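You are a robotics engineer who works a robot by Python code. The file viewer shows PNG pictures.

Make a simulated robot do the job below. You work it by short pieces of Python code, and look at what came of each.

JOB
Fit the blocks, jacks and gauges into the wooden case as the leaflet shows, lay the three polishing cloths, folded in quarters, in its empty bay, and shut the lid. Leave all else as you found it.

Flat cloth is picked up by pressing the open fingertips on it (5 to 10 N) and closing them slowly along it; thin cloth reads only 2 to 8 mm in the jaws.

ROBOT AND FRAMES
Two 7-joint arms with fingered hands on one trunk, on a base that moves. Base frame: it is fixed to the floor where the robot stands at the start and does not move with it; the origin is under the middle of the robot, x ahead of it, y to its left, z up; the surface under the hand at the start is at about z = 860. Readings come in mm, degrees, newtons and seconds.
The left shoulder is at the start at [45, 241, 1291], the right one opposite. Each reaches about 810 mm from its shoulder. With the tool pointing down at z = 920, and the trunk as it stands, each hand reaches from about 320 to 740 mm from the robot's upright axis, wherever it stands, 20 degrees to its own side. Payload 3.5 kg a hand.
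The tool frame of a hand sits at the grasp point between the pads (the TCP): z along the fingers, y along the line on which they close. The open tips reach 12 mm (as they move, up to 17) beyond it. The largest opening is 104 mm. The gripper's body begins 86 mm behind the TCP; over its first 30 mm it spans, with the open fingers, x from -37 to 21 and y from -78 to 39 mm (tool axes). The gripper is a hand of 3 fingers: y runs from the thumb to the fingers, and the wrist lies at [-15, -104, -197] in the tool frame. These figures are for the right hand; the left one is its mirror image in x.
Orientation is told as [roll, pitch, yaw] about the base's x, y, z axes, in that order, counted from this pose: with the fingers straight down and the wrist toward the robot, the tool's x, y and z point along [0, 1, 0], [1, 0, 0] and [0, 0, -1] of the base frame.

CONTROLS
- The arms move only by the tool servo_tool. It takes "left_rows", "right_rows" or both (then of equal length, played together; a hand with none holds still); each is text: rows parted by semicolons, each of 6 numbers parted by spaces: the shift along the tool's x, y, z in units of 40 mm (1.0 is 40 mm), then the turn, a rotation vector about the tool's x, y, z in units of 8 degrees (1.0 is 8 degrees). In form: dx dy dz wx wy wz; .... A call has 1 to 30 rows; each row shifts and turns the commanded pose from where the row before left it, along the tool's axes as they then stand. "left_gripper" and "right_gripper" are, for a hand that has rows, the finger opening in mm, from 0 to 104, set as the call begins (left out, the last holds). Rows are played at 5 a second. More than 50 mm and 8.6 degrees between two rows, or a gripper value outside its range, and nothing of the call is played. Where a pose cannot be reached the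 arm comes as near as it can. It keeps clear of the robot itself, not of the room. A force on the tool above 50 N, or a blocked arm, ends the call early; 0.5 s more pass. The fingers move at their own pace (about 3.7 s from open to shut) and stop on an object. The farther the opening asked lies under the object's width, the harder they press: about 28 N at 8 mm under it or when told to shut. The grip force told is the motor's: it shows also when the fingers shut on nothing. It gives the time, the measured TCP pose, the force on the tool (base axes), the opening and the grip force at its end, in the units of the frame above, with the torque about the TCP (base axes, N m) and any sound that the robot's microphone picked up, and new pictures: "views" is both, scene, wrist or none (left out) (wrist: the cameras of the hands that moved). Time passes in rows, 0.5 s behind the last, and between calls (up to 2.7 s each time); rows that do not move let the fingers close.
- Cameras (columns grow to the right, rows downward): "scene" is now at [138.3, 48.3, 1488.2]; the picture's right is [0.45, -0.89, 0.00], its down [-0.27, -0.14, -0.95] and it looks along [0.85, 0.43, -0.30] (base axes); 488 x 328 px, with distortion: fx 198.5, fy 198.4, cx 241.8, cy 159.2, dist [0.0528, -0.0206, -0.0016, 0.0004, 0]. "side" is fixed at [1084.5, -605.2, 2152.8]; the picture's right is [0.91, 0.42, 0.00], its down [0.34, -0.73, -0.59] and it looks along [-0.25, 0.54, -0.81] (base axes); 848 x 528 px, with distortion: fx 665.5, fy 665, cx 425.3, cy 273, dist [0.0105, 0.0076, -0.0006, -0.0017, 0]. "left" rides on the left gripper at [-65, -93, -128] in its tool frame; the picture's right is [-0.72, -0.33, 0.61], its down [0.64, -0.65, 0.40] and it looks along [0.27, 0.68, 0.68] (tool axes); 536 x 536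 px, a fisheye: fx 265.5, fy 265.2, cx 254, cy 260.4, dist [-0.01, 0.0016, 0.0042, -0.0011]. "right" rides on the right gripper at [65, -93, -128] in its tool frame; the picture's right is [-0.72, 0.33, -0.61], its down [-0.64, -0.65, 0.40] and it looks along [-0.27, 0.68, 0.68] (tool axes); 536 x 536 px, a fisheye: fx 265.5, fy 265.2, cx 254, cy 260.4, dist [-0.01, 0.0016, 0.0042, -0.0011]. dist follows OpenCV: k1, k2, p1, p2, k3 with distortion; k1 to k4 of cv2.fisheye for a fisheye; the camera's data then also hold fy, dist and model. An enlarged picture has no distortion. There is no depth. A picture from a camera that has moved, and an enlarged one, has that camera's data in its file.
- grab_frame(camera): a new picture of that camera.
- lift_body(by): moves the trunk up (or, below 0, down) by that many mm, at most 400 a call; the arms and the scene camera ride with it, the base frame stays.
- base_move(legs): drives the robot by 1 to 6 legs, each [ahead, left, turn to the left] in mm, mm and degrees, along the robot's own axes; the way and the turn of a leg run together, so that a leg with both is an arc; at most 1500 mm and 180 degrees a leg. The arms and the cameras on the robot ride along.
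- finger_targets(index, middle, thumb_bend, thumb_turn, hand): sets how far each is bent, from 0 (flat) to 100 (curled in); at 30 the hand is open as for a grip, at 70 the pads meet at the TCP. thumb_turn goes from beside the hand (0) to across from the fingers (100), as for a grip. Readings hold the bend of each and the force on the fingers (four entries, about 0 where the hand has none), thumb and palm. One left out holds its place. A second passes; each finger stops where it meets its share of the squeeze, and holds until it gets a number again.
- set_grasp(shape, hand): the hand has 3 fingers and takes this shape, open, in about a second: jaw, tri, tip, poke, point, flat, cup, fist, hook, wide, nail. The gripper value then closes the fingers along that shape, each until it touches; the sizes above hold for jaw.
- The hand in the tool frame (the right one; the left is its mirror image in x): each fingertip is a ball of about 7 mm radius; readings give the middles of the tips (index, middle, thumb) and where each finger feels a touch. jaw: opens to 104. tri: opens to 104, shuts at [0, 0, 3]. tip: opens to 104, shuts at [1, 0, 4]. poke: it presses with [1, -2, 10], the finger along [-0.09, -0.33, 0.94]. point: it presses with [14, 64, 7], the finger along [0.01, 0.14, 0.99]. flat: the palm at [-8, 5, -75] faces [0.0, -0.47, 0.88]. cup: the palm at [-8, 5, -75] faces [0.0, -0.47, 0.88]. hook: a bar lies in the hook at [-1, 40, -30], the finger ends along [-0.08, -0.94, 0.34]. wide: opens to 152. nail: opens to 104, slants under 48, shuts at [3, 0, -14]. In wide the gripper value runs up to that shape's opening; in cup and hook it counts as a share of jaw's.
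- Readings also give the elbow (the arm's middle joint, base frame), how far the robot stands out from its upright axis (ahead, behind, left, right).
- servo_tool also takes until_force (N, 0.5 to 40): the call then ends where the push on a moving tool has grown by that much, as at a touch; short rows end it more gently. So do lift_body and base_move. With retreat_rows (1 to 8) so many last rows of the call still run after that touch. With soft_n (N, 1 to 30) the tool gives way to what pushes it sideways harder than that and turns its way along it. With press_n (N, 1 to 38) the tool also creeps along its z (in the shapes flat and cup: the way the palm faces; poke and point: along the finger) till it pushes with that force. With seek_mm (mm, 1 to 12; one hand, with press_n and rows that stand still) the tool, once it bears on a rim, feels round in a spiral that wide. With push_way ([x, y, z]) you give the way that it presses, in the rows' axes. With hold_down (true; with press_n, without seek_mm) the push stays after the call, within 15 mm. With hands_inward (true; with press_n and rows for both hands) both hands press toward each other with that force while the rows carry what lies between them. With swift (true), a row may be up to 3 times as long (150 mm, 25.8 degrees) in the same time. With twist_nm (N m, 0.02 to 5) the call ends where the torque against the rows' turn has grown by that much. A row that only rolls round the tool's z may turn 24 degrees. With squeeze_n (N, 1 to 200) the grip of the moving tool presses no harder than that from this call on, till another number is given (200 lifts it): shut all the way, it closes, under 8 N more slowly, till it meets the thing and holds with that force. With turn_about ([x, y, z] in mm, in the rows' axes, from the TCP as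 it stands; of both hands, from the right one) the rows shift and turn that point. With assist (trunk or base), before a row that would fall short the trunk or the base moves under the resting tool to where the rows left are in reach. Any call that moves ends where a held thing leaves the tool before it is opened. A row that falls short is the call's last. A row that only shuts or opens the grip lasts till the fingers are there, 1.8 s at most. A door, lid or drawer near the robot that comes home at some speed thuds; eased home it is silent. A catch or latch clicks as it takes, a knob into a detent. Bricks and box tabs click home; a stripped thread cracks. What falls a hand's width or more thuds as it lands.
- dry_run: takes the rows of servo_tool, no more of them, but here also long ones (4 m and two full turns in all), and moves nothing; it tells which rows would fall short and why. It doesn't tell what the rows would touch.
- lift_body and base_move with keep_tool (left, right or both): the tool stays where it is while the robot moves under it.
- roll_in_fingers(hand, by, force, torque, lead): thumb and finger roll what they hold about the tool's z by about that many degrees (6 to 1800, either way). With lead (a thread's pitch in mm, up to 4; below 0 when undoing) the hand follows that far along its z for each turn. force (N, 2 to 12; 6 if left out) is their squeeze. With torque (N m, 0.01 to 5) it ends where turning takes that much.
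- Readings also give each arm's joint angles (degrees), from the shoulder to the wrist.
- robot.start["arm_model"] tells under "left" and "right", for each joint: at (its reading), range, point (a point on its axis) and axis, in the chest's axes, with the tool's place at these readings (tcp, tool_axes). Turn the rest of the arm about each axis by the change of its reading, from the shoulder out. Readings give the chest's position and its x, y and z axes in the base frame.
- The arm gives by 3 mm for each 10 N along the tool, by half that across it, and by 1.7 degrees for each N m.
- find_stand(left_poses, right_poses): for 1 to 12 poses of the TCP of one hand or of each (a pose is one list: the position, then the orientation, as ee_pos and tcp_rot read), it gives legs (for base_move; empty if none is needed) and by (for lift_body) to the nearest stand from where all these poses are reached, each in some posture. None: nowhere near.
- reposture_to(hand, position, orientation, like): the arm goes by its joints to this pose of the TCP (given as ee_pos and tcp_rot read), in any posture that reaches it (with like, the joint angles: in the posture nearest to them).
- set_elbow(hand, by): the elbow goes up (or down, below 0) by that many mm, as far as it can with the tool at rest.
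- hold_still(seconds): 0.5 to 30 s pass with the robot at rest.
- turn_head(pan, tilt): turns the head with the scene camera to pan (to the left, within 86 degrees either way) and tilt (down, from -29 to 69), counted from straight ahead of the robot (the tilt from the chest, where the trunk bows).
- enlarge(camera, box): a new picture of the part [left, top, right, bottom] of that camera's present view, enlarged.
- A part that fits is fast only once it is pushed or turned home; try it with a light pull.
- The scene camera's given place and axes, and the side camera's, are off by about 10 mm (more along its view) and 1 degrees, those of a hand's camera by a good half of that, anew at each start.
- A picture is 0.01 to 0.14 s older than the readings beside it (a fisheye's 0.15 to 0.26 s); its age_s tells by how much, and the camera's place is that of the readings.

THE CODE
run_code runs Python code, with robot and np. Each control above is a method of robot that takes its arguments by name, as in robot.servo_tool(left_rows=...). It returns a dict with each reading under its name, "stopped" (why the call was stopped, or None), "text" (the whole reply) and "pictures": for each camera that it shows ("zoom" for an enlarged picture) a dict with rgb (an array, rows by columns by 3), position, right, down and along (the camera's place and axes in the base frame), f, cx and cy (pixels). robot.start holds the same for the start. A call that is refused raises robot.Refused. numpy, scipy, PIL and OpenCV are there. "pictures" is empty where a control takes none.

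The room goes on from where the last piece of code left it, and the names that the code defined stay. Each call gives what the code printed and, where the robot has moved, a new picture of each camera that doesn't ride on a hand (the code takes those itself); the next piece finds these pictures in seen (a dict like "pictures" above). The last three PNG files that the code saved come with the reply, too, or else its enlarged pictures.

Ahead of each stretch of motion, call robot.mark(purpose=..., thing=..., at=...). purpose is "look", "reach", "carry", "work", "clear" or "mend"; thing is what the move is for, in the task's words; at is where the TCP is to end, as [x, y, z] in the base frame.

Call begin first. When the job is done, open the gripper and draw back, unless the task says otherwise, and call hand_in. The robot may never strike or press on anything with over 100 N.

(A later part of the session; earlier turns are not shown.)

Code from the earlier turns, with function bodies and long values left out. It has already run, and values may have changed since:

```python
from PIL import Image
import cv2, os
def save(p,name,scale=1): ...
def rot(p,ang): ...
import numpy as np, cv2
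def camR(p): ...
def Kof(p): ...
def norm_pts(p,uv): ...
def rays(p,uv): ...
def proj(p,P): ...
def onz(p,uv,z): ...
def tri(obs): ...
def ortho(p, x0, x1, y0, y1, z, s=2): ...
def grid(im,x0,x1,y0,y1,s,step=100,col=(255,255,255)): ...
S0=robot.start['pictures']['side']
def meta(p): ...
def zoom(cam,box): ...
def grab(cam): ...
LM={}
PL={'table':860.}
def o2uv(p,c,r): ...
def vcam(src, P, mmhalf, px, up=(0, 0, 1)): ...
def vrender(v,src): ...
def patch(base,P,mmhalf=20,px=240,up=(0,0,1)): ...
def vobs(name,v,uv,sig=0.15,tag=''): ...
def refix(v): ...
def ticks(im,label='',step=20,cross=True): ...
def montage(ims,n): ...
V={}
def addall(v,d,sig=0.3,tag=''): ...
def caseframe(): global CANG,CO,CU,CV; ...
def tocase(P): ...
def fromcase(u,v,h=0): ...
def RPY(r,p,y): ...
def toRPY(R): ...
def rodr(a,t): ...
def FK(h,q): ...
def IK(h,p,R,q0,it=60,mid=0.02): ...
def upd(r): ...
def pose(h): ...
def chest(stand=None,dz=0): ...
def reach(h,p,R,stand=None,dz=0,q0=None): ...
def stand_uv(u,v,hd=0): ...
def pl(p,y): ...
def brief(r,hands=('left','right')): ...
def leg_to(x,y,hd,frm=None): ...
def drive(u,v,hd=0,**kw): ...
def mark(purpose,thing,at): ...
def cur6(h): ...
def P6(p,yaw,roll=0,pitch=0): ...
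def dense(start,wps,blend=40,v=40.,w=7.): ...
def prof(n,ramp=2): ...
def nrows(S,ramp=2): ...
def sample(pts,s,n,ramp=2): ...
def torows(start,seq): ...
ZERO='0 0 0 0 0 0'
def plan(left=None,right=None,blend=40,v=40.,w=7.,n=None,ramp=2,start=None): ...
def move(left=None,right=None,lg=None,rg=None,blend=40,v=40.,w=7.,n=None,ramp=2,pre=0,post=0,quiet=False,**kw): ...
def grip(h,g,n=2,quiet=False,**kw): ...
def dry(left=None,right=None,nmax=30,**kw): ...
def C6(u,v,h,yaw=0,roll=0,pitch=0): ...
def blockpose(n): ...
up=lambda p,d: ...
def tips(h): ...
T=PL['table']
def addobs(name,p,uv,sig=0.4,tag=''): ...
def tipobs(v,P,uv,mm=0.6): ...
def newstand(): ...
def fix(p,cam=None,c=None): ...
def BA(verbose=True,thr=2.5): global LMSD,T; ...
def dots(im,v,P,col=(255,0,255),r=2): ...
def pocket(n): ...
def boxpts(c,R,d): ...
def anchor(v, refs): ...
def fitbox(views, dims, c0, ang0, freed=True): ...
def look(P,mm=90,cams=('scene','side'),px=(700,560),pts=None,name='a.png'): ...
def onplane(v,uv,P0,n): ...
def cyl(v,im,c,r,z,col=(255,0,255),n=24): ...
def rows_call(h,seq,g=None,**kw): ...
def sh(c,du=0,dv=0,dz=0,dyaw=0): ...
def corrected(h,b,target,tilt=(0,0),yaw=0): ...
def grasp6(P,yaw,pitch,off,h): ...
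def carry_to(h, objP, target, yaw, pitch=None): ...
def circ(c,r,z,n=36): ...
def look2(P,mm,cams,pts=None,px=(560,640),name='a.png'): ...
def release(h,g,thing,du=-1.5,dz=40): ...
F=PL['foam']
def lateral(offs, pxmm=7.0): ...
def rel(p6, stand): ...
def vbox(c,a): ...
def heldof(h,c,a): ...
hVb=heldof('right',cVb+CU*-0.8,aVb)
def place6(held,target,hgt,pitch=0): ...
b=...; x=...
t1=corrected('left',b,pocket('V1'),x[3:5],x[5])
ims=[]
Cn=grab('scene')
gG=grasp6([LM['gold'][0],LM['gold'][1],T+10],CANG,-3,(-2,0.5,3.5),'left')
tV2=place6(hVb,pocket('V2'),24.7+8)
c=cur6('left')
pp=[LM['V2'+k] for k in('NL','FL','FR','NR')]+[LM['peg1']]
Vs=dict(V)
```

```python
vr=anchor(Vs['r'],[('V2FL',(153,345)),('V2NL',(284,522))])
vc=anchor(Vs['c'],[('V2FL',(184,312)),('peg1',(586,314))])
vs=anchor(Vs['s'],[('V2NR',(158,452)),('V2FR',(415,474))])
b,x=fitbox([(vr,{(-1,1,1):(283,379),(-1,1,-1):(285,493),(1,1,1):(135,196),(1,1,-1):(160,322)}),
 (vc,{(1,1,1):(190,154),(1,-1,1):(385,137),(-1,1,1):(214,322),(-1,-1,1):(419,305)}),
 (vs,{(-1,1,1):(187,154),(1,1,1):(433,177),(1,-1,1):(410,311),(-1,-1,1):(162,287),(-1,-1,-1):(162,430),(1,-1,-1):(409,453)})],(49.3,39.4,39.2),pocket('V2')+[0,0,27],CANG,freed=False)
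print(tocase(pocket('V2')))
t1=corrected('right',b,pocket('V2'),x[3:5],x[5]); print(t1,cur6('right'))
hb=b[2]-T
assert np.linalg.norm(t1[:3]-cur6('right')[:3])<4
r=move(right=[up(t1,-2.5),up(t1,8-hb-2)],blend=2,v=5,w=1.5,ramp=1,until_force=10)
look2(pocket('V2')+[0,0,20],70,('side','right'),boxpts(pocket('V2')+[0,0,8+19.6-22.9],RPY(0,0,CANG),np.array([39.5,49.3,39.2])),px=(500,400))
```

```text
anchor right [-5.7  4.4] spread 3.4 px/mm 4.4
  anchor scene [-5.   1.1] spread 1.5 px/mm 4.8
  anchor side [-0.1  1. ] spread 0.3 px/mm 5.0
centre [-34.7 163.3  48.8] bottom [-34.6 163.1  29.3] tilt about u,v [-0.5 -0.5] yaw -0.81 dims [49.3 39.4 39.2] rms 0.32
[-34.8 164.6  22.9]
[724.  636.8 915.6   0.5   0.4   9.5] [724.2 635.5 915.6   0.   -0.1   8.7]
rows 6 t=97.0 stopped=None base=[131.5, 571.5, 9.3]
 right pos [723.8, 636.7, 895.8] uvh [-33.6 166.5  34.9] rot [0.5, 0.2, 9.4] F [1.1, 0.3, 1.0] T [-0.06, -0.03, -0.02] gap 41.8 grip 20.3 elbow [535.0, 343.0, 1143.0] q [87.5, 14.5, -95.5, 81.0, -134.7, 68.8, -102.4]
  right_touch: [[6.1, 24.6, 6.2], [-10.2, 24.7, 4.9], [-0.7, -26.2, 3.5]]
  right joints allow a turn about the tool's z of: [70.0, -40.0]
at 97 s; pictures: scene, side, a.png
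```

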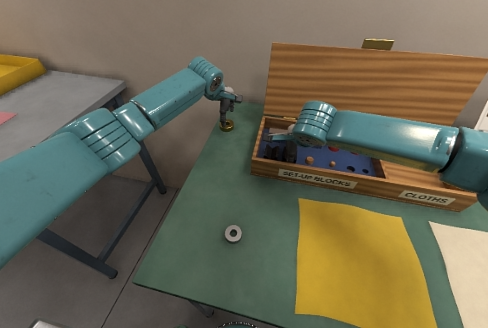

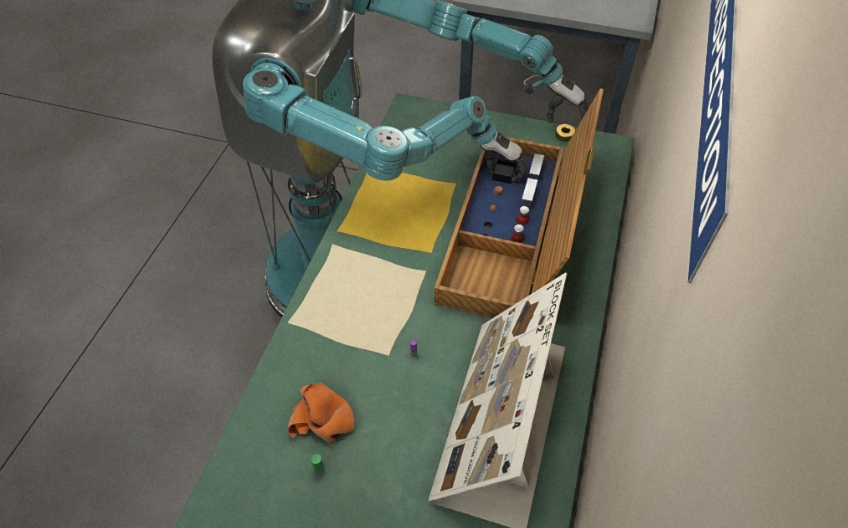

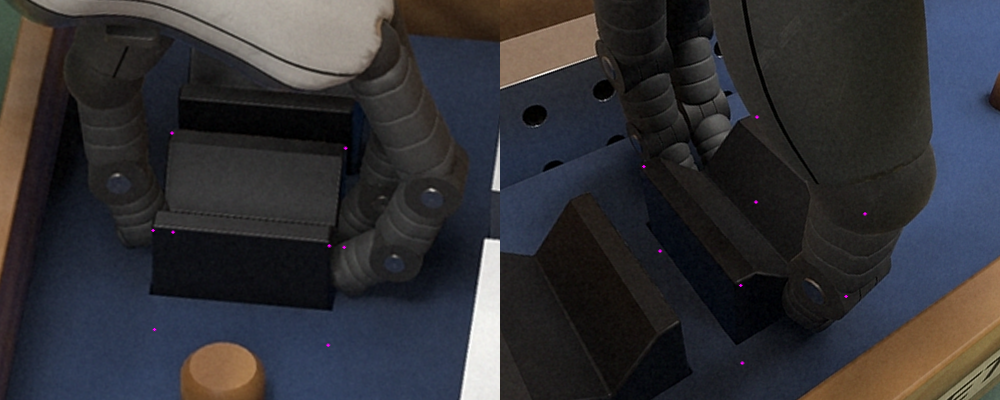

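```python
pG=onz(refix(V['l']) if False else None,[0,0],0) if False else None
look2(LM['gold'],70,('left',),None,px=(700,600),name='b.png'); os.remove('b.png')
pG=onz(V['l'],(343,297),T+19.5)[0]; print(pG,LM['gold']); pG=(pG*2+LM['gold'])/3; pG[2]=T+19.5
pS=LM['silver']+CV*0.6
c=cur6('right'); mark('clear','second V-block',sh(c,-1,0,50)[:3])
rows_call('right',[sh(c,-0.3,0,0),sh(c,-1,0,0.5),sh(c,-1,0,6),sh(c,-1,0,25),sh(c,-1,0,55)],56)
gG=grasp6([pG[0],pG[1],T+11],CANG,-1,(-2,0.5,3.5),'left')
gS=grasp6([pS[0],pS[1],T+9.5],CANG+50,-1,(-2,0.7,3.5),'right'); c=cur6('right')
r=dry(right=[sh(c,-40,0,30),sh(up(gS,100),70,-20),up(gS,50),gS,up(gS,100),C6(-34,40,130,0,0,-1)])
```

```text
[816.5 887.9 880.4] [817.2 886.8 879.8]
t=99.7 stopped=None base=[131.5, 571.6, 9.3]
 right pos [722.5, 636.9, 947.5] uvh [-34.8 166.9  86.6] rot [0.6, 0.5, 9.4] F [0.0, 0.3, 0.2] T [-0.04, 0.03, -0.02] gap 56.8 grip 0.0 elbow [539.0, 338.0, 1170.0] q [92.6, 15.6, -92.8, 84.1, -129.5, 73.2, -104.4]
  right joints allow a turn about the tool's z of: [70.0, -40.0]
right waypoints at rows [2, 10, 13, 16, 19, 31]
every row is in reach
right fingertips at the last pose, as now bent (base frame): [[777.0, 523.0, 988.0], [780.0, 507.0, 988.0], [708.0, 506.0, 988.0]]
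at 100 s; pictures: scene, side, 212_zoom.png
```

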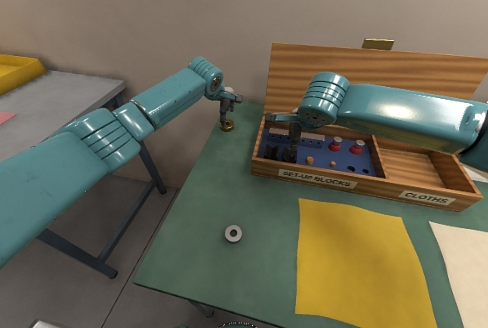

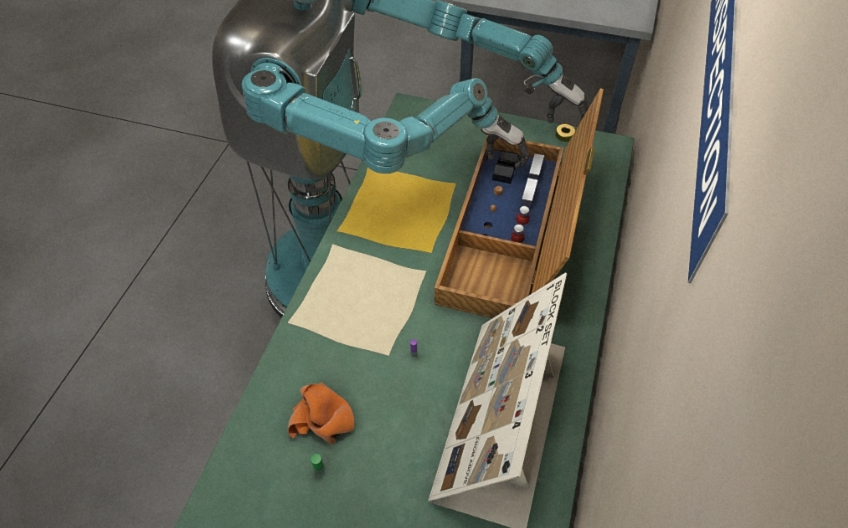

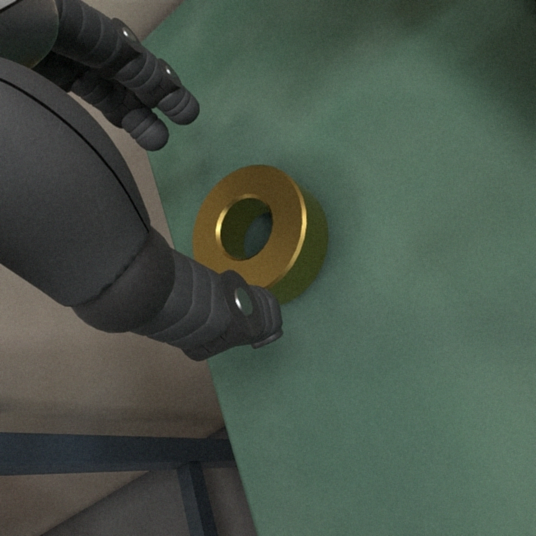

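```python
gS[2]=T+14; gG[2]=T+15
mark('reach','ring gauges',gS[:3])
w1=sh(c,-30,10,25,5); w2=sh(up(gS,85),50,-20,0,-10)
r=move(right=[w1,w2,up(gS,45),up(gS,6)],left=[up(gG,30),up(gG,6)],rg=58,blend=[30,50,25],v=38)
r=move(right=gS,left=gG,v=10,quiet=True)
r=upd(robot.servo_tool(left_rows='; '.join([ZERO]*5),right_rows='; '.join([ZERO]*5),left_gripper=40,right_gripper=26,squeeze_n=20)); brief(r)
look2(pS,50,('right',),np.vstack([circ(pS,20,T+15.5),circ(pS,8,T+15.5)]),px=(500,450),name='a.png'); a=np.array(Image.open('a.png'))
look2(pG,60,('left',),np.vstack([circ(pG,27,T+19.5),circ(pG,12.5,T+19.5)]),px=(500,450),name='a.png'); save(np.hstack([a,np.array(Image.open('a.png'))]),'a.png')
```

```text
rows 12 t=103.2 stopped=None base=[131.5, 571.6, 9.3]
 left pos [817.5, 885.2, 881.8] uvh [ 97.6 397.4  20.9] rot [-0.3, -1.1, 8.7] F [0.6, 0.8, -0.3] T [-0.11, 0.06, -0.06] gap 72.8 grip 0.0 elbow [430.0, 908.0, 1096.0] q [74.7, 13.2, -55.1, 39.0, 40.1, -53.6, 23.0]
 right pos [448.9, 701.0, 880.7] uvh [-295.1  272.8   19.8] rot [-0.1, -0.7, 58.9] F [-0.1, 0.1, 0.3] T [-0.05, -0.01, 0.0] gap 57.5 grip 0.1 elbow [530.0, 355.0, 1123.0] q [84.7, 11.9, -104.7, 121.9, -146.2, 67.9, -107.0]
  left joints allow a turn about the tool's z of: [20.0, -30.0]
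  right joints allow a turn about the tool's z of: [40.0, -40.0]
t=106.4 stopped=None base=[131.5, 571.6, 9.3]
 left pos [816.7, 885.2, 875.7] uvh [ 96.8 397.6  14.8] rot [0.2, -0.9, 9.2] F [-0.3, 0.9, -0.9] T [-0.08, -0.13, -0.07] gap 44.0 grip 16.1 elbow [430.0, 906.0, 1095.0] q [74.4, 12.7, -55.4, 38.3, 39.2, -53.2, 23.8]
 right pos [449.2, 703.4, 874.6] uvh [-294.5  275.1   13.7] rot [0.0, -1.1, 59.2] F [-0.2, 0.4, 0.6] T [-0.12, -0.03, -0.02] gap 31.2 grip 18.1 elbow [529.0, 356.0, 1119.0] q [83.9, 11.7, -105.3, 121.1, -147.6, 67.1, -107.1]
  left_mean force: [0.09, 0.71, -0.51]
  left_touch: [[-5.8, 24.0, 3.8], [10.2, 25.2, 3.6], [1.5, -27.2, 3.2]]
  right_mean force: [-0.21, 0.51, 0.74]
  right_touch: [[5.5, 18.0, 3.4], [-9.1, 17.5, 3.9], [-0.4, -20.6, 3.1]]
  left joints allow a turn about the tool's z of: [20.0, -30.0]
  right joints allow a turn about the tool's z of: [130.0, -40.0]
at 106 s; pictures: scene, side, a.png
```

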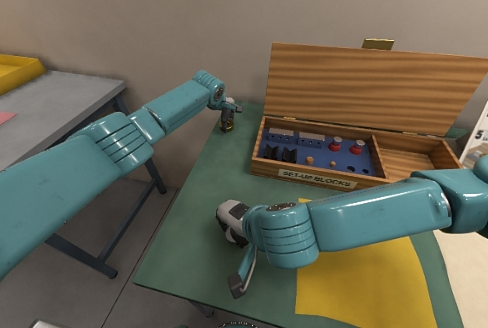

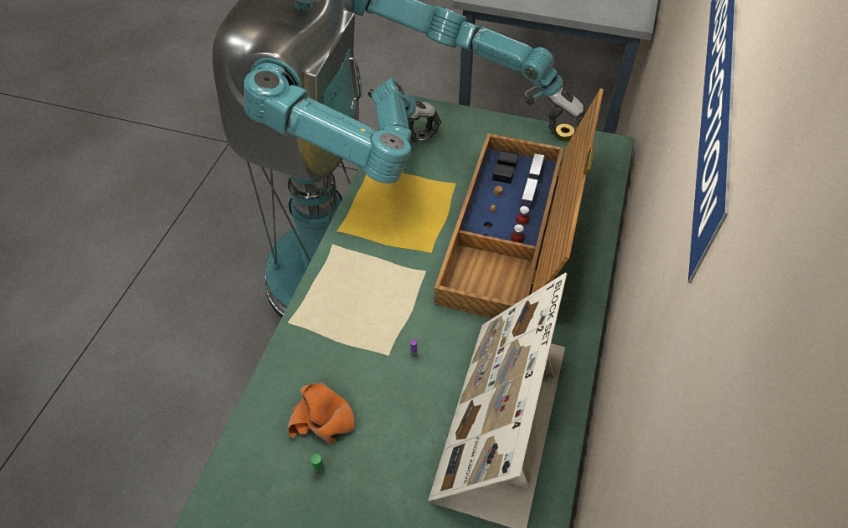

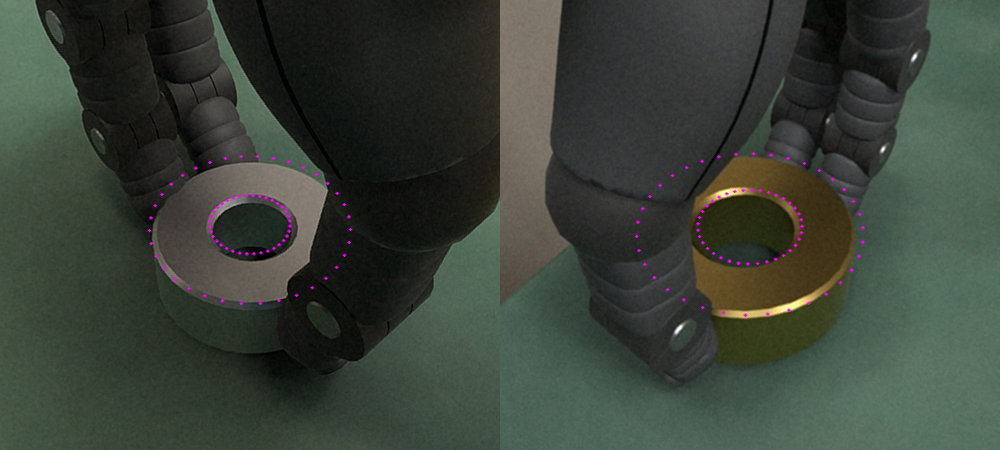

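```python
pS2=onz(V['r'],(252,228),T+15.5)[0]; pG2=onz(V['l'],(246,226),T+19.5)[0]; print(pS2-pS,pG2-pG)
pS2=(pS2+[pS[0],pS[1],T+15.5])/2; pG2=(pG2+pG)/2
peg1=LM['peg1']-CU*0.3; peg2=LM['peg2']+CU*0.2+CV*0.2
tS=carry_to('right',pS2,peg2,CANG+3); tG=carry_to('left',pG2,peg1,CANG-5); cr=cur6('right'); cl=cur6('left')
mark('carry','silver ring gauge',up(tS,23)[:3])
r=move(right=[up(cr,100),up(tS,105),up(tS,43)],left=[up(cl,95),sh(up(cl,105),-110,-40)],blend=[45,25],v=38)
look2(peg2+[0,0,8],42,('scene','side','right'),np.vstack([circ(peg2,7.2,F),circ(peg2,20,T+43+15.5),circ(peg2,8,T+43+15.5)]))
```

```text
[-1.  -1.   0.4] [-0.9  0.3  0. ]
rows 16 t=110.2 stopped=None base=[131.6, 571.6, 9.3]
 left pos [714.4, 829.9, 980.8] uvh [-12.8 358.9 119.9] rot [0.1, -0.6, 9.2] F [0.3, 1.3, -2.8] T [-0.17, 0.04, -0.1] gap 44.0 grip 13.3 elbow [390.0, 981.0, 1089.0] q [71.0, 28.7, -54.1, 91.1, 37.4, -85.4, 46.1]
 right pos [743.0, 514.6, 917.5] uvh [-33.6  42.9  56.6] rot [0.2, -1.4, 12.2] F [-0.3, 0.4, -0.9] T [-0.06, -0.01, -0.02] gap 31.0 grip 17.9 elbow [515.0, 229.0, 1159.0] q [89.8, 36.6, -95.1, 95.8, -133.2, 62.7, -111.1]
  left_touch: [[-4.7, 24.5, 4.1], [9.7, 24.7, 4.5], [1.0, -27.4, 3.4]]
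  right_touch: [[5.5, 18.1, 4.6], [-8.3, 18.5, 4.0], [-0.3, -19.3, 2.5]]
  left joints allow a turn about the tool's z of: [100.0, -100.0]
  right joints allow a turn about the tool's z of: [110.0, -40.0]
at 110 s; pictures: scene, side, a.png
```

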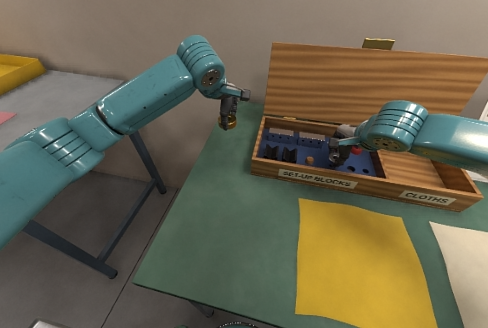

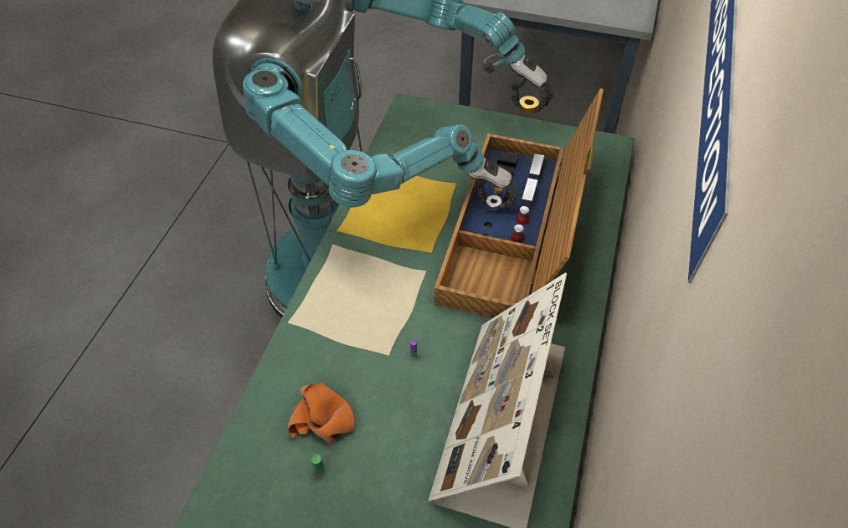

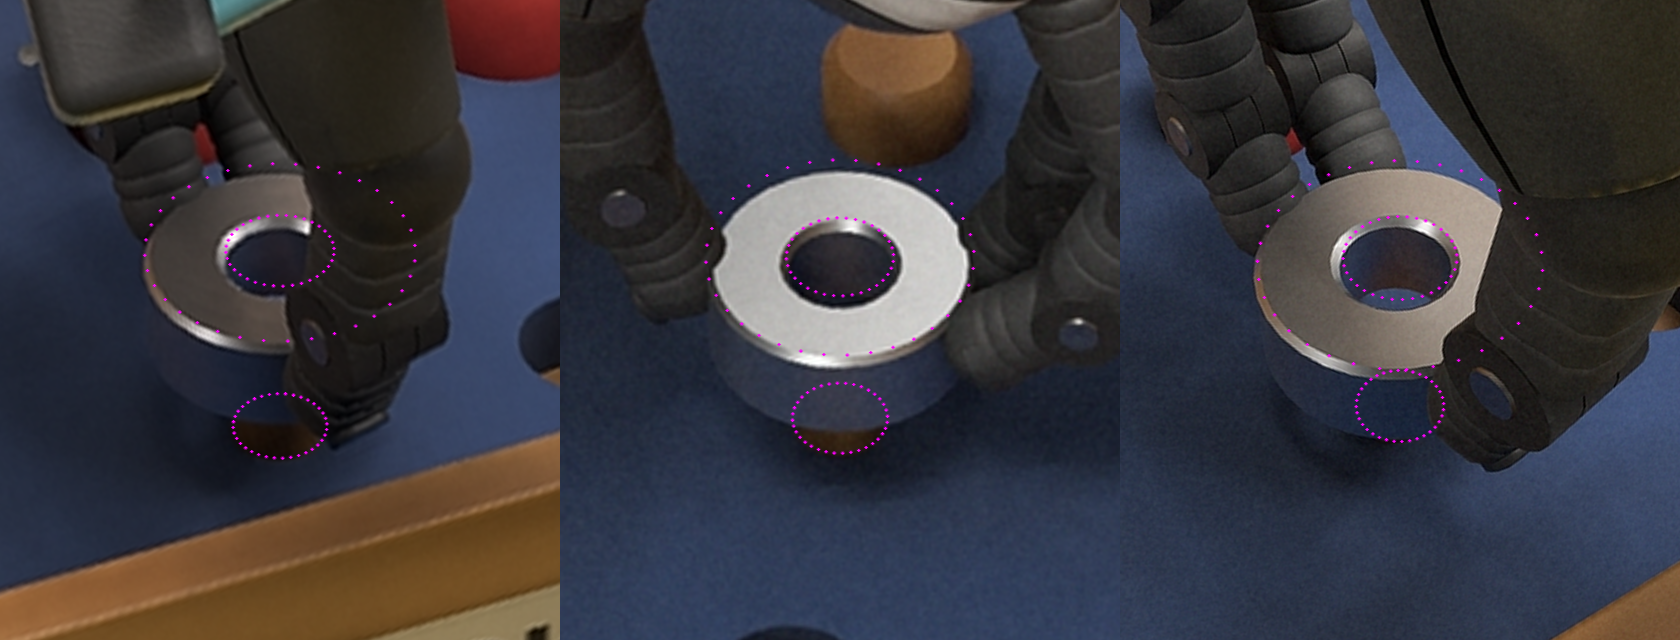

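```python
c=cur6('right')
r=move(right=[sh(c,0,-0.2,-3),sh(c,0,-0.2,-21.5)],blend=2,v=5,ramp=1,until_force=6)
look2(peg2+[0,0,0],50,('side','right'),np.vstack([circ(peg2,20,F+15.5),circ(peg2,20,F)]),px=(500,400))
```

```text
rows 6 t=111.6 stopped=None base=[131.5, 571.5, 9.3]
 right pos [742.8, 513.9, 898.4] uvh [-33.9  42.3  37.5] rot [0.2, -1.5, 12.2] F [-0.1, -0.1, 3.1] T [-0.02, 0.07, 0.01] gap 31.2 grip 18.1 elbow [515.0, 231.0, 1149.0] q [87.8, 36.2, -95.8, 94.6, -135.4, 61.0, -110.2]
  left_touch: [[-4.9, 24.1, 4.3], [10.2, 25.0, 4.2], [1.3, -27.3, 2.5]]
  right_touch: [[5.3, 17.7, 4.4], [-8.8, 18.6, 3.1], [0.2, -20.1, 3.9]]
  right joints allow a turn about the tool's z of: [110.0, -40.0]
at 112 s; pictures: scene, side, a.png
```

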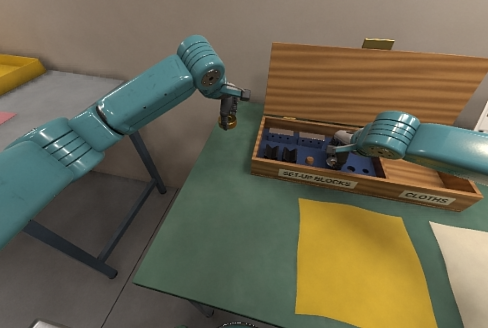

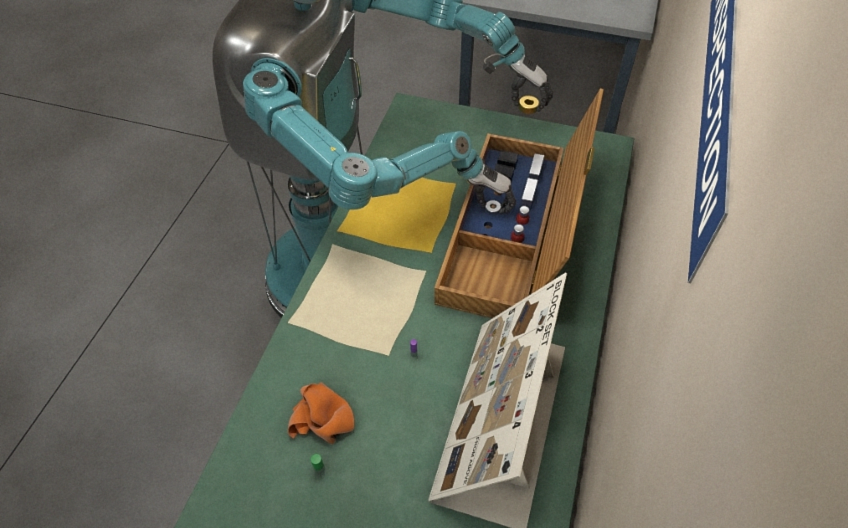

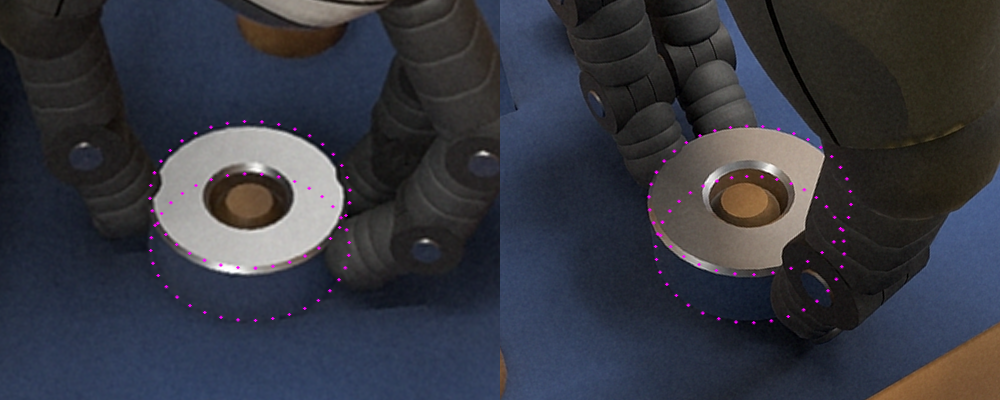

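```python
release('right',46,'silver ring gauge',du=-0.5,dz=50)
print(tocase(LM['purple']),tocase(LM['green']))
gP=grasp6(up(LM['purple'],-11),CANG-35,-2,(-2.2,1.5,3.5),'right'); c=cur6('right')
mark('carry','gold ring gauge',up(tG,23)[:3])
r=move(right=[sh(c,-10,-20,35),up(gP,85),up(gP,35)],left=[up(tG,110),up(tG,44)],rg=34,blend=[30,30],v=38)
look2(peg1+[0,0,8],42,('scene','side','left'),np.vstack([circ(peg1,11.7,F),circ(peg1,27,T+44+19.5),circ(peg1,12.5,T+44+19.5)]))
Vs=dict(V)
look2(LM['purple']-[0,0,10],60,('right',),np.vstack([circ(LM['purple'],7,T+52),circ(LM['purple'],7,T),tips('right')]),px=(600,600),name='b.png')
```

```text
t=113.9 stopped=None base=[131.5, 571.6, 9.3]
 right pos [742.3, 513.4, 945.9] uvh [-34.5  41.9  85. ] rot [0.2, -1.2, 12.1] F [0.0, -0.1, -0.2] T [0.01, 0.0, -0.01] gap 46.0 grip 0.0 elbow [516.0, 226.0, 1173.0] q [92.6, 37.3, -93.6, 97.2, -129.7, 65.4, -112.9]
  left_touch: [[-4.7, 24.2, 4.0], [9.7, 24.9, 4.0], [1.5, -25.7, 3.6]]
  right joints allow a turn about the tool's z of: [110.0, -30.0]
[-111.8 -411.    52.7] [-217.1 -713.1   52.9]
rows 16 t=117.6 stopped=None base=[131.5, 571.5, 9.3]
 left pos [732.0, 572.3, 919.9] uvh [-35.5 101.7  59. ] rot [0.2, -1.1, 4.0] F [0.1, -0.4, -1.7] T [0.05, 0.08, 0.03] gap 44.0 grip 13.3 elbow [454.0, 802.0, 1128.0] q [83.7, -6.5, -85.3, 61.7, 39.8, -72.7, 68.3]
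 right pos [735.1, 57.5, 942.0] uvh [-112.5 -407.4   81.1] rot [0.0, -1.8, -26.1] F [-0.4, 0.6, 0.1] T [-0.06, -0.04, -0.03] gap 34.2 grip 0.0 elbow [355.0, 64.0, 1186.0] q [89.4, 81.6, -92.1, 84.2, -119.8, 51.3, -129.0]
  left_touch: [[-5.7, 24.3, 4.1], [9.7, 25.6, 3.9], [0.7, -27.2, 2.8]]
  left joints allow a turn about the tool's z of: [80.0, -30.0]
  right joints allow a turn about the tool's z of: [100.0, -20.0]
at 118 s; pictures: scene, side, a.png, b.png
```

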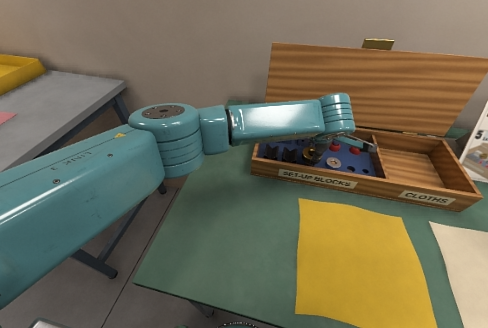

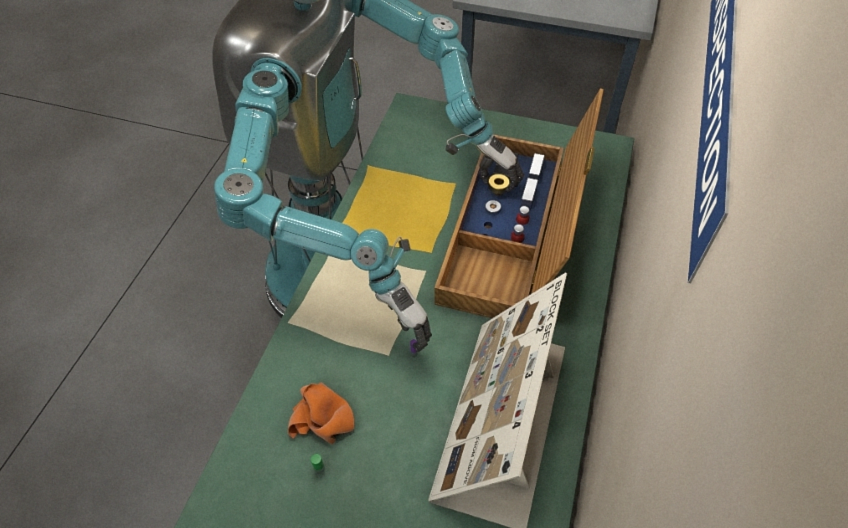

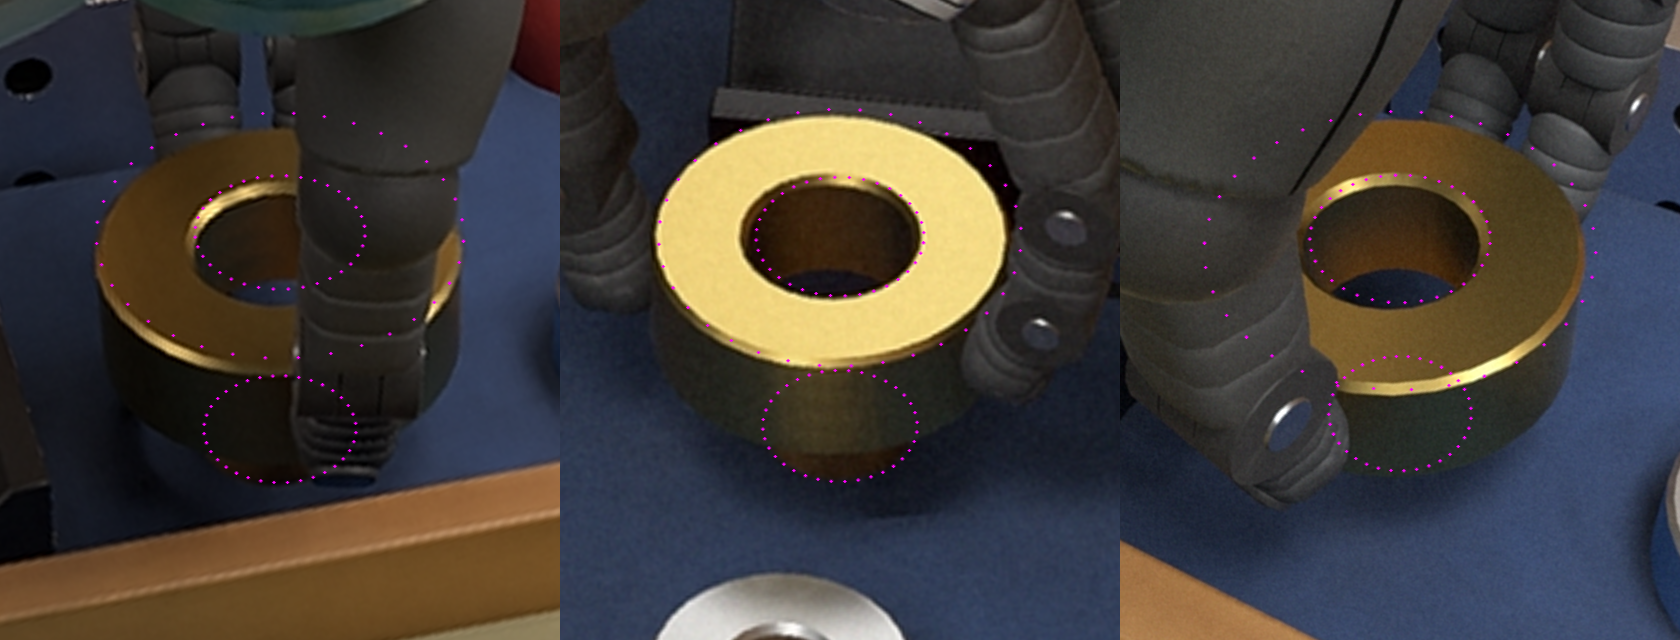

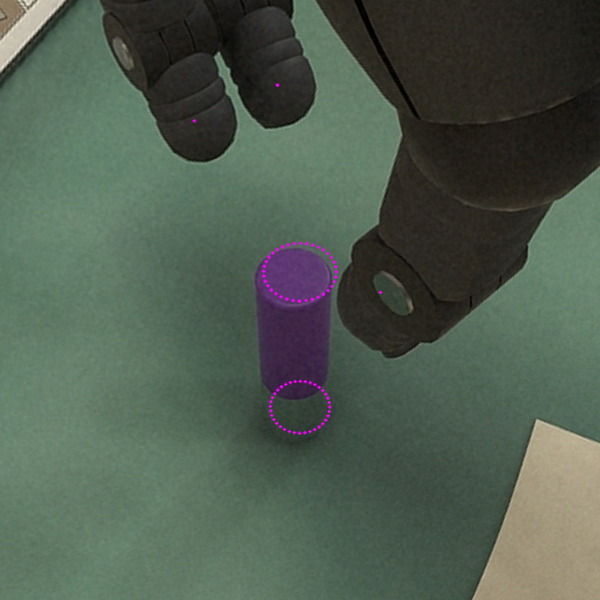

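```python
pP=onz(V['r'],(293,277),T+52)[0]; print(pP-LM['purple']); pP=pP*0.65+LM['purple']*0.35
V.update(Vs); d=lateral({'s':-9,'c':0},6.7)
t1=cur6('left'); t1[:3]+=d
r=move(left=[up(t1,-3),up(t1,-23)],blend=2,v=5,ramp=1,until_force=7)
look2(peg1+[0,0,0],55,('side','left'),np.vstack([circ(peg1,27,F+19.5),circ(peg1,27,F)]),px=(500,400))
```

```text
[ 0.3  1.9 -0.7]
shift u,v [1.4, -0.36] res [-0.0, -0.0]
rows 6 t=119.1 stopped=None base=[131.5, 571.5, 9.3]
 left pos [733.3, 572.2, 899.3] uvh [-34.2 101.3  38.4] rot [0.2, -1.2, 4.0] F [-0.5, 1.0, 2.4] T [-0.03, 0.08, -0.01] gap 44.0 grip 13.9 elbow [451.0, 798.0, 1117.0] q [81.6, -7.3, -86.1, 59.3, 38.1, -70.3, 68.4]
  left_touch: [[-5.3, 24.3, 4.8], [9.8, 25.5, 4.0], [0.7, -26.9, 3.1]]
  left joints allow a turn about the tool's z of: [70.0, -30.0]
at 119 s; pictures: scene, side, a.png
```

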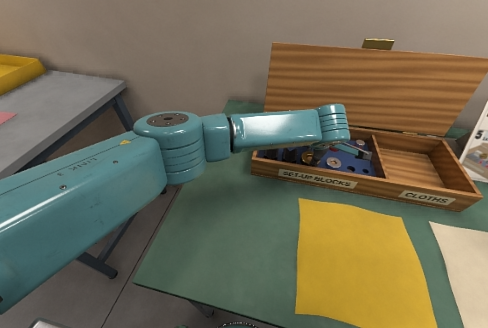

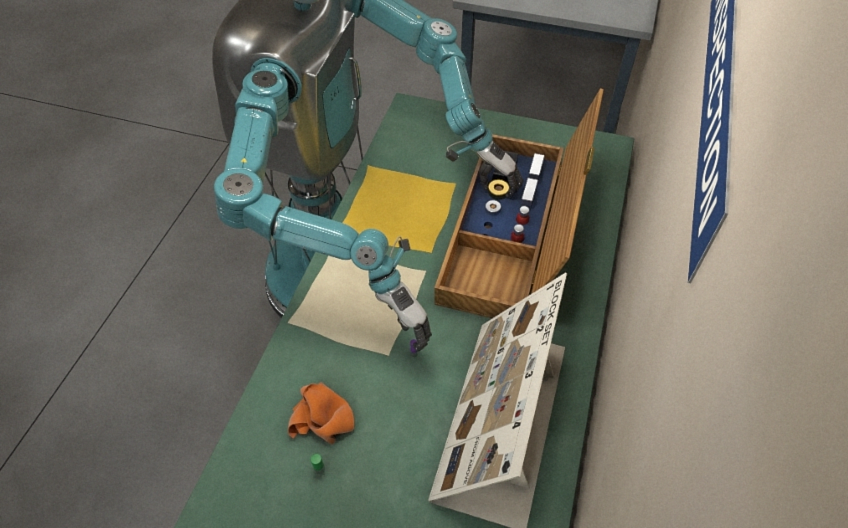

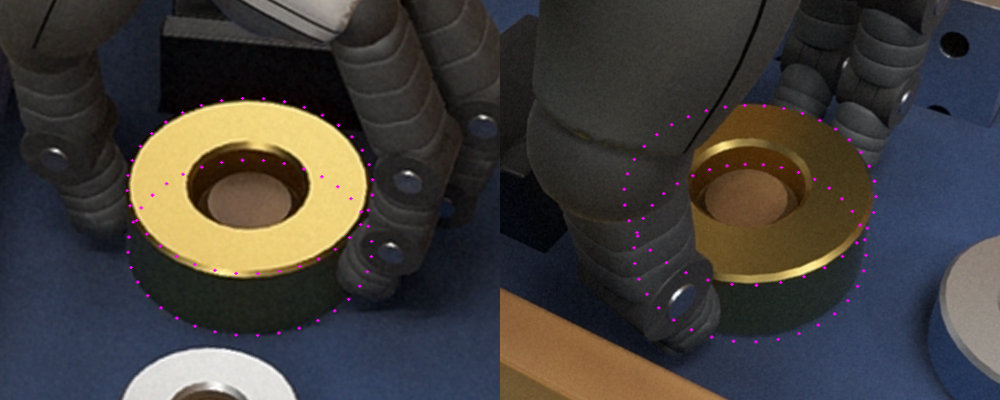

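```python
release('left',59,'gold ring gauge',du=-0.5,dz=50)
gP=grasp6([pP[0],pP[1],T+41.5],CANG-35,-2,(-2.2,1.5,3.5),'right'); c=cur6('left')
mark('reach','purple pin gauge',gP[:3])
r=move(left=[sh(c,-20,15,35),C6(-205,400,140,-10)],right=[up(gP,20),gP],lg=40,blend=[30],v=38)
r=grip('right',2,n=5,squeeze_n=12)
look2(pP-[0,0,20],45,('right','side'),np.vstack([circ(pP,7.5,T+52),circ(pP,7.5,T)]),px=(450,500))
```

```text
t=121.8 stopped=None base=[131.5, 571.5, 9.3]
 left pos [732.1, 571.7, 947.3] uvh [-35.5 101.   86.4] rot [0.1, -1.1, 4.0] F [0.5, 0.4, -1.1] T [-0.05, -0.03, -0.04] gap 58.0 grip 0.0 elbow [458.0, 805.0, 1149.9] q [88.2, -6.1, -86.7, 63.1, 44.4, -73.9, 68.9]
  left joints allow a turn about the tool's z of: [80.0, -30.0]
rows 12 t=124.7 stopped=None base=[131.5, 571.5, 9.3]
 left pos [519.8, 841.3, 1000.8] uvh [-203.3  400.4  139.9] rot [0.2, -0.1, -1.3] F [-0.2, 0.7, 0.1] T [-0.08, -0.03, -0.03] gap 39.8 grip 0.1 elbow [273.0, 1098.0, 1176.0] q [88.2, 63.9, -79.3, 138.8, 55.3, -78.5, 65.9]
 right pos [736.5, 57.2, 906.2] uvh [-111.2 -407.9   45.3] rot [-0.3, -2.2, -26.1] F [0.5, 0.6, 0.7] T [-0.07, 0.13, -0.05] gap 34.2 grip 0.1 elbow [362.0, 68.0, 1177.0] q [85.2, 79.8, -93.9, 82.2, -122.8, 46.1, -125.0]
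  left joints allow a turn about the tool's z of: [230.0, -100.0]
  right joints allow a turn about the tool's z of: [100.0, -20.0]
t=127.4 stopped=None base=[131.6, 571.5, 9.3]
 right pos [736.5, 57.2, 906.2] uvh [-111.2 -407.9   45.3] rot [-0.3, -2.2, -26.1] F [0.6, 0.2, 0.8] T [-0.03, 0.15, -0.03] gap 3.5 grip 11.6 elbow [362.0, 68.0, 1177.0] q [85.2, 79.8, -93.9, 82.2, -122.8, 46.1, -125.0]
  left_mean force: [-0.14, 0.7, 0.1]
  right_mean force: [0.54, 0.5, 0.96]
  right_touch: [[2.7, 4.8, 5.0], [-8.4, 4.9, 4.1], [-0.1, -7.6, 3.5]]
  right joints allow a turn about the tool's z of: [100.0, -20.0]
  tips [[5.8, 7.8, 4.6], [-11.0, 7.5, 4.6], [0.3, -13.5, 2.5]] ff [8.2, 5.3, 0.0, 0.0, 10.7, 0.0]
at 127 s; pictures: scene, side, a.png
```

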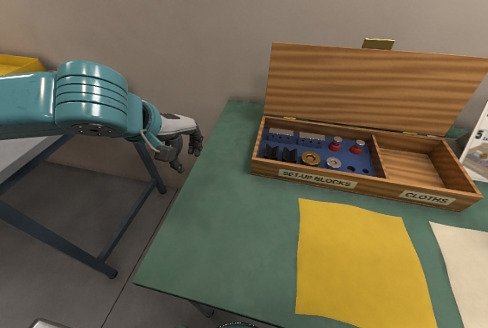

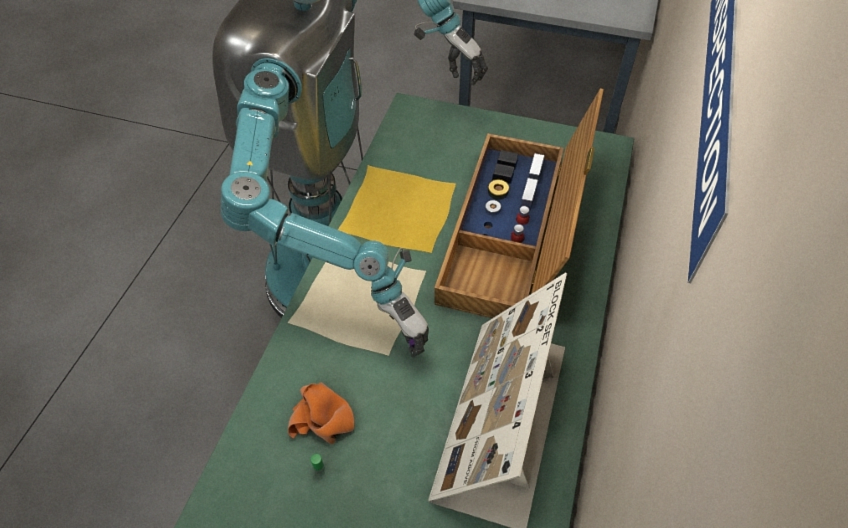

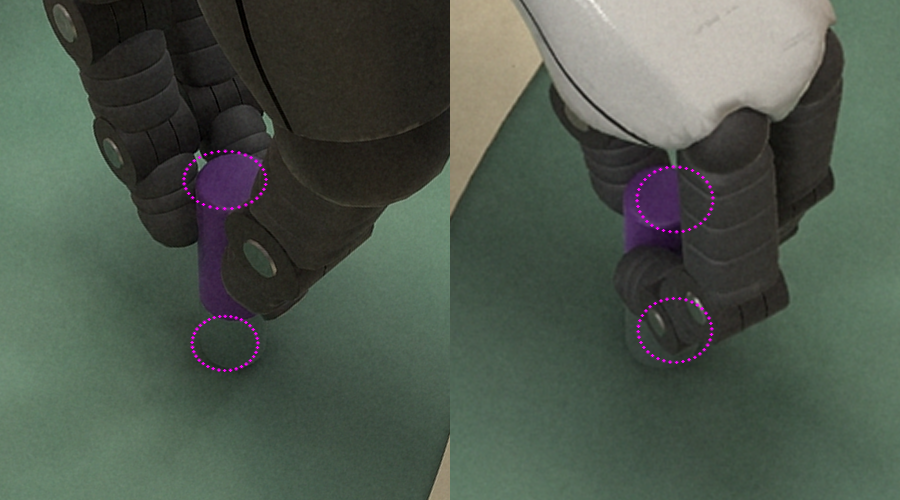

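```python
p,R=pose('right'); o=p+R@[-2.4,-1.3,3.5]
tP=carry_to('right',o,LM['P'],CANG+0); c=cur6('right')
mark('carry','purple pin gauge',up(tP,8)[:3])
r=move(right=[up(c,100),up(tP,102),up(tP,30)],blend=[30,25],v=38)
look2(LM['P']+[0,0,25],36,('scene','side','right'),np.vstack([circ(LM['P'],8.3,F),circ(LM['P'],7.5,T+30),circ(LM['P'],7.5,T+82)]))
```

```text
rows 16 t=131.1 stopped=None base=[131.5, 571.6, 9.3]
 right pos [758.0, 424.1, 937.5] uvh [-32.9 -48.8  76.6] rot [0.0, -2.3, 8.9] F [0.2, 0.5, 0.3] T [-0.09, 0.07, -0.02] gap 4.5 grip 12.1 elbow [483.0, 169.0, 1161.0] q [88.9, 49.7, -90.0, 99.3, -130.5, 61.4, -119.2]
  right_touch: [[1.9, 5.6, 4.3], [-8.3, 3.4, 3.9], [-0.6, -8.4, 2.8]]
  right joints allow a turn about the tool's z of: [120.0, -30.0]
at 131 s; pictures: scene, side, a.png
```

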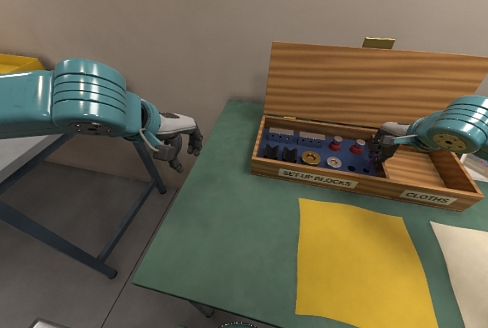

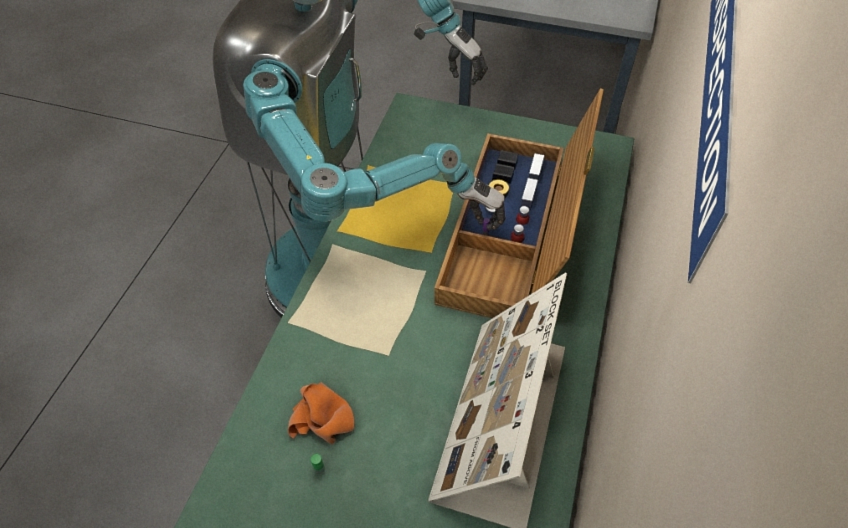

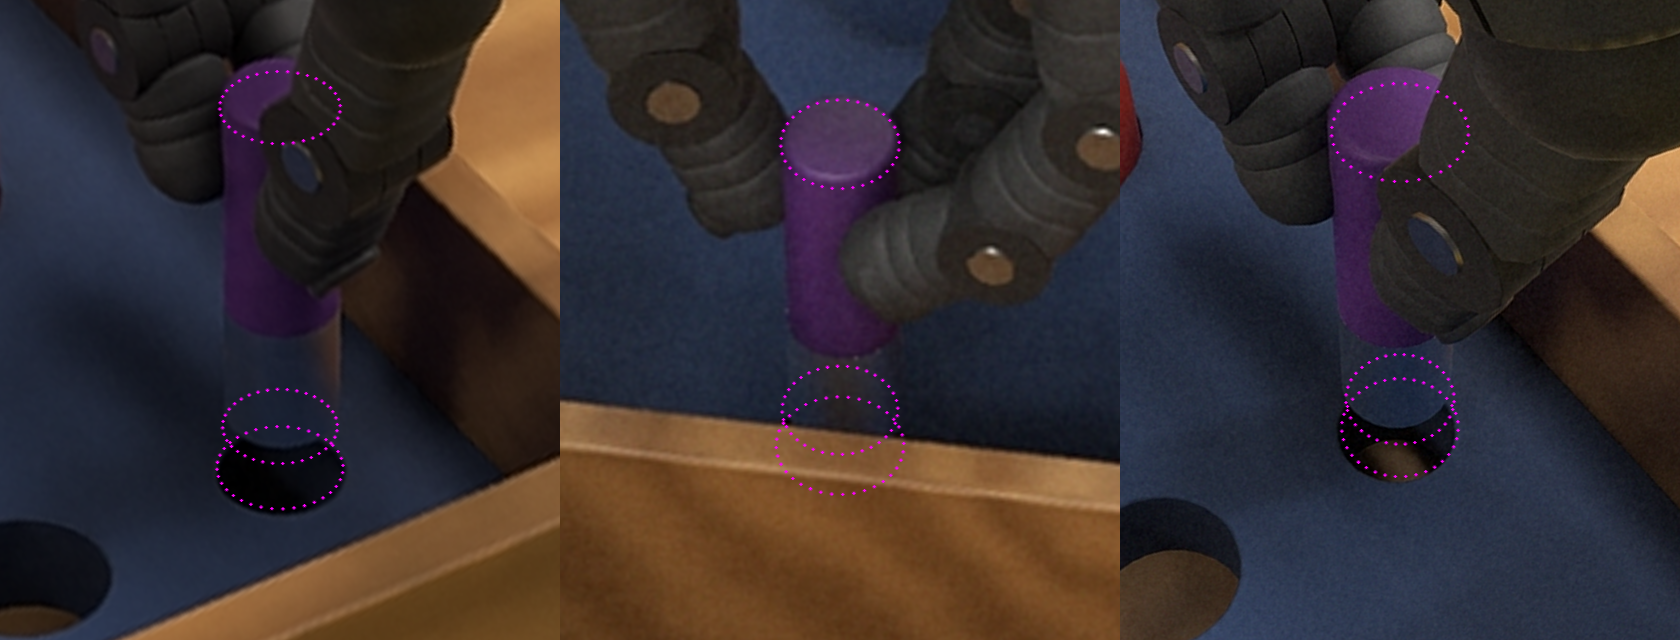

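```python
c=cur6('right')
r=move(right=[sh(c,-0.5,0.1,-4),sh(c,-0.5,0.1,-25.5)],blend=2,v=5,ramp=1,until_force=5)
look2(LM['P']+[0,0,15],40,('scene','side'),np.vstack([circ(LM['P'],8.3,F),circ(LM['P'],7.5,T+60)]),px=(400,440))
```

```text
rows 7 t=132.7 stopped=None base=[131.6, 571.5, 9.3]
 right pos [757.5, 424.3, 913.9] uvh [-33.3 -48.5  53. ] rot [0.0, -2.3, 8.8] F [0.1, 0.2, 3.1] T [-0.06, 0.14, 0.0] gap 3.5 grip 12.0 elbow [483.0, 172.0, 1155.0] q [86.7, 48.9, -92.1, 97.8, -133.4, 58.4, -117.1]
  right_touch: [[3.5, 4.3, 4.3], [-8.3, 4.1, 4.2], [-1.1, -7.7, 3.1]]
  right joints allow a turn about the tool's z of: [120.0, -30.0]
at 133 s; pictures: scene, side, a.png
```

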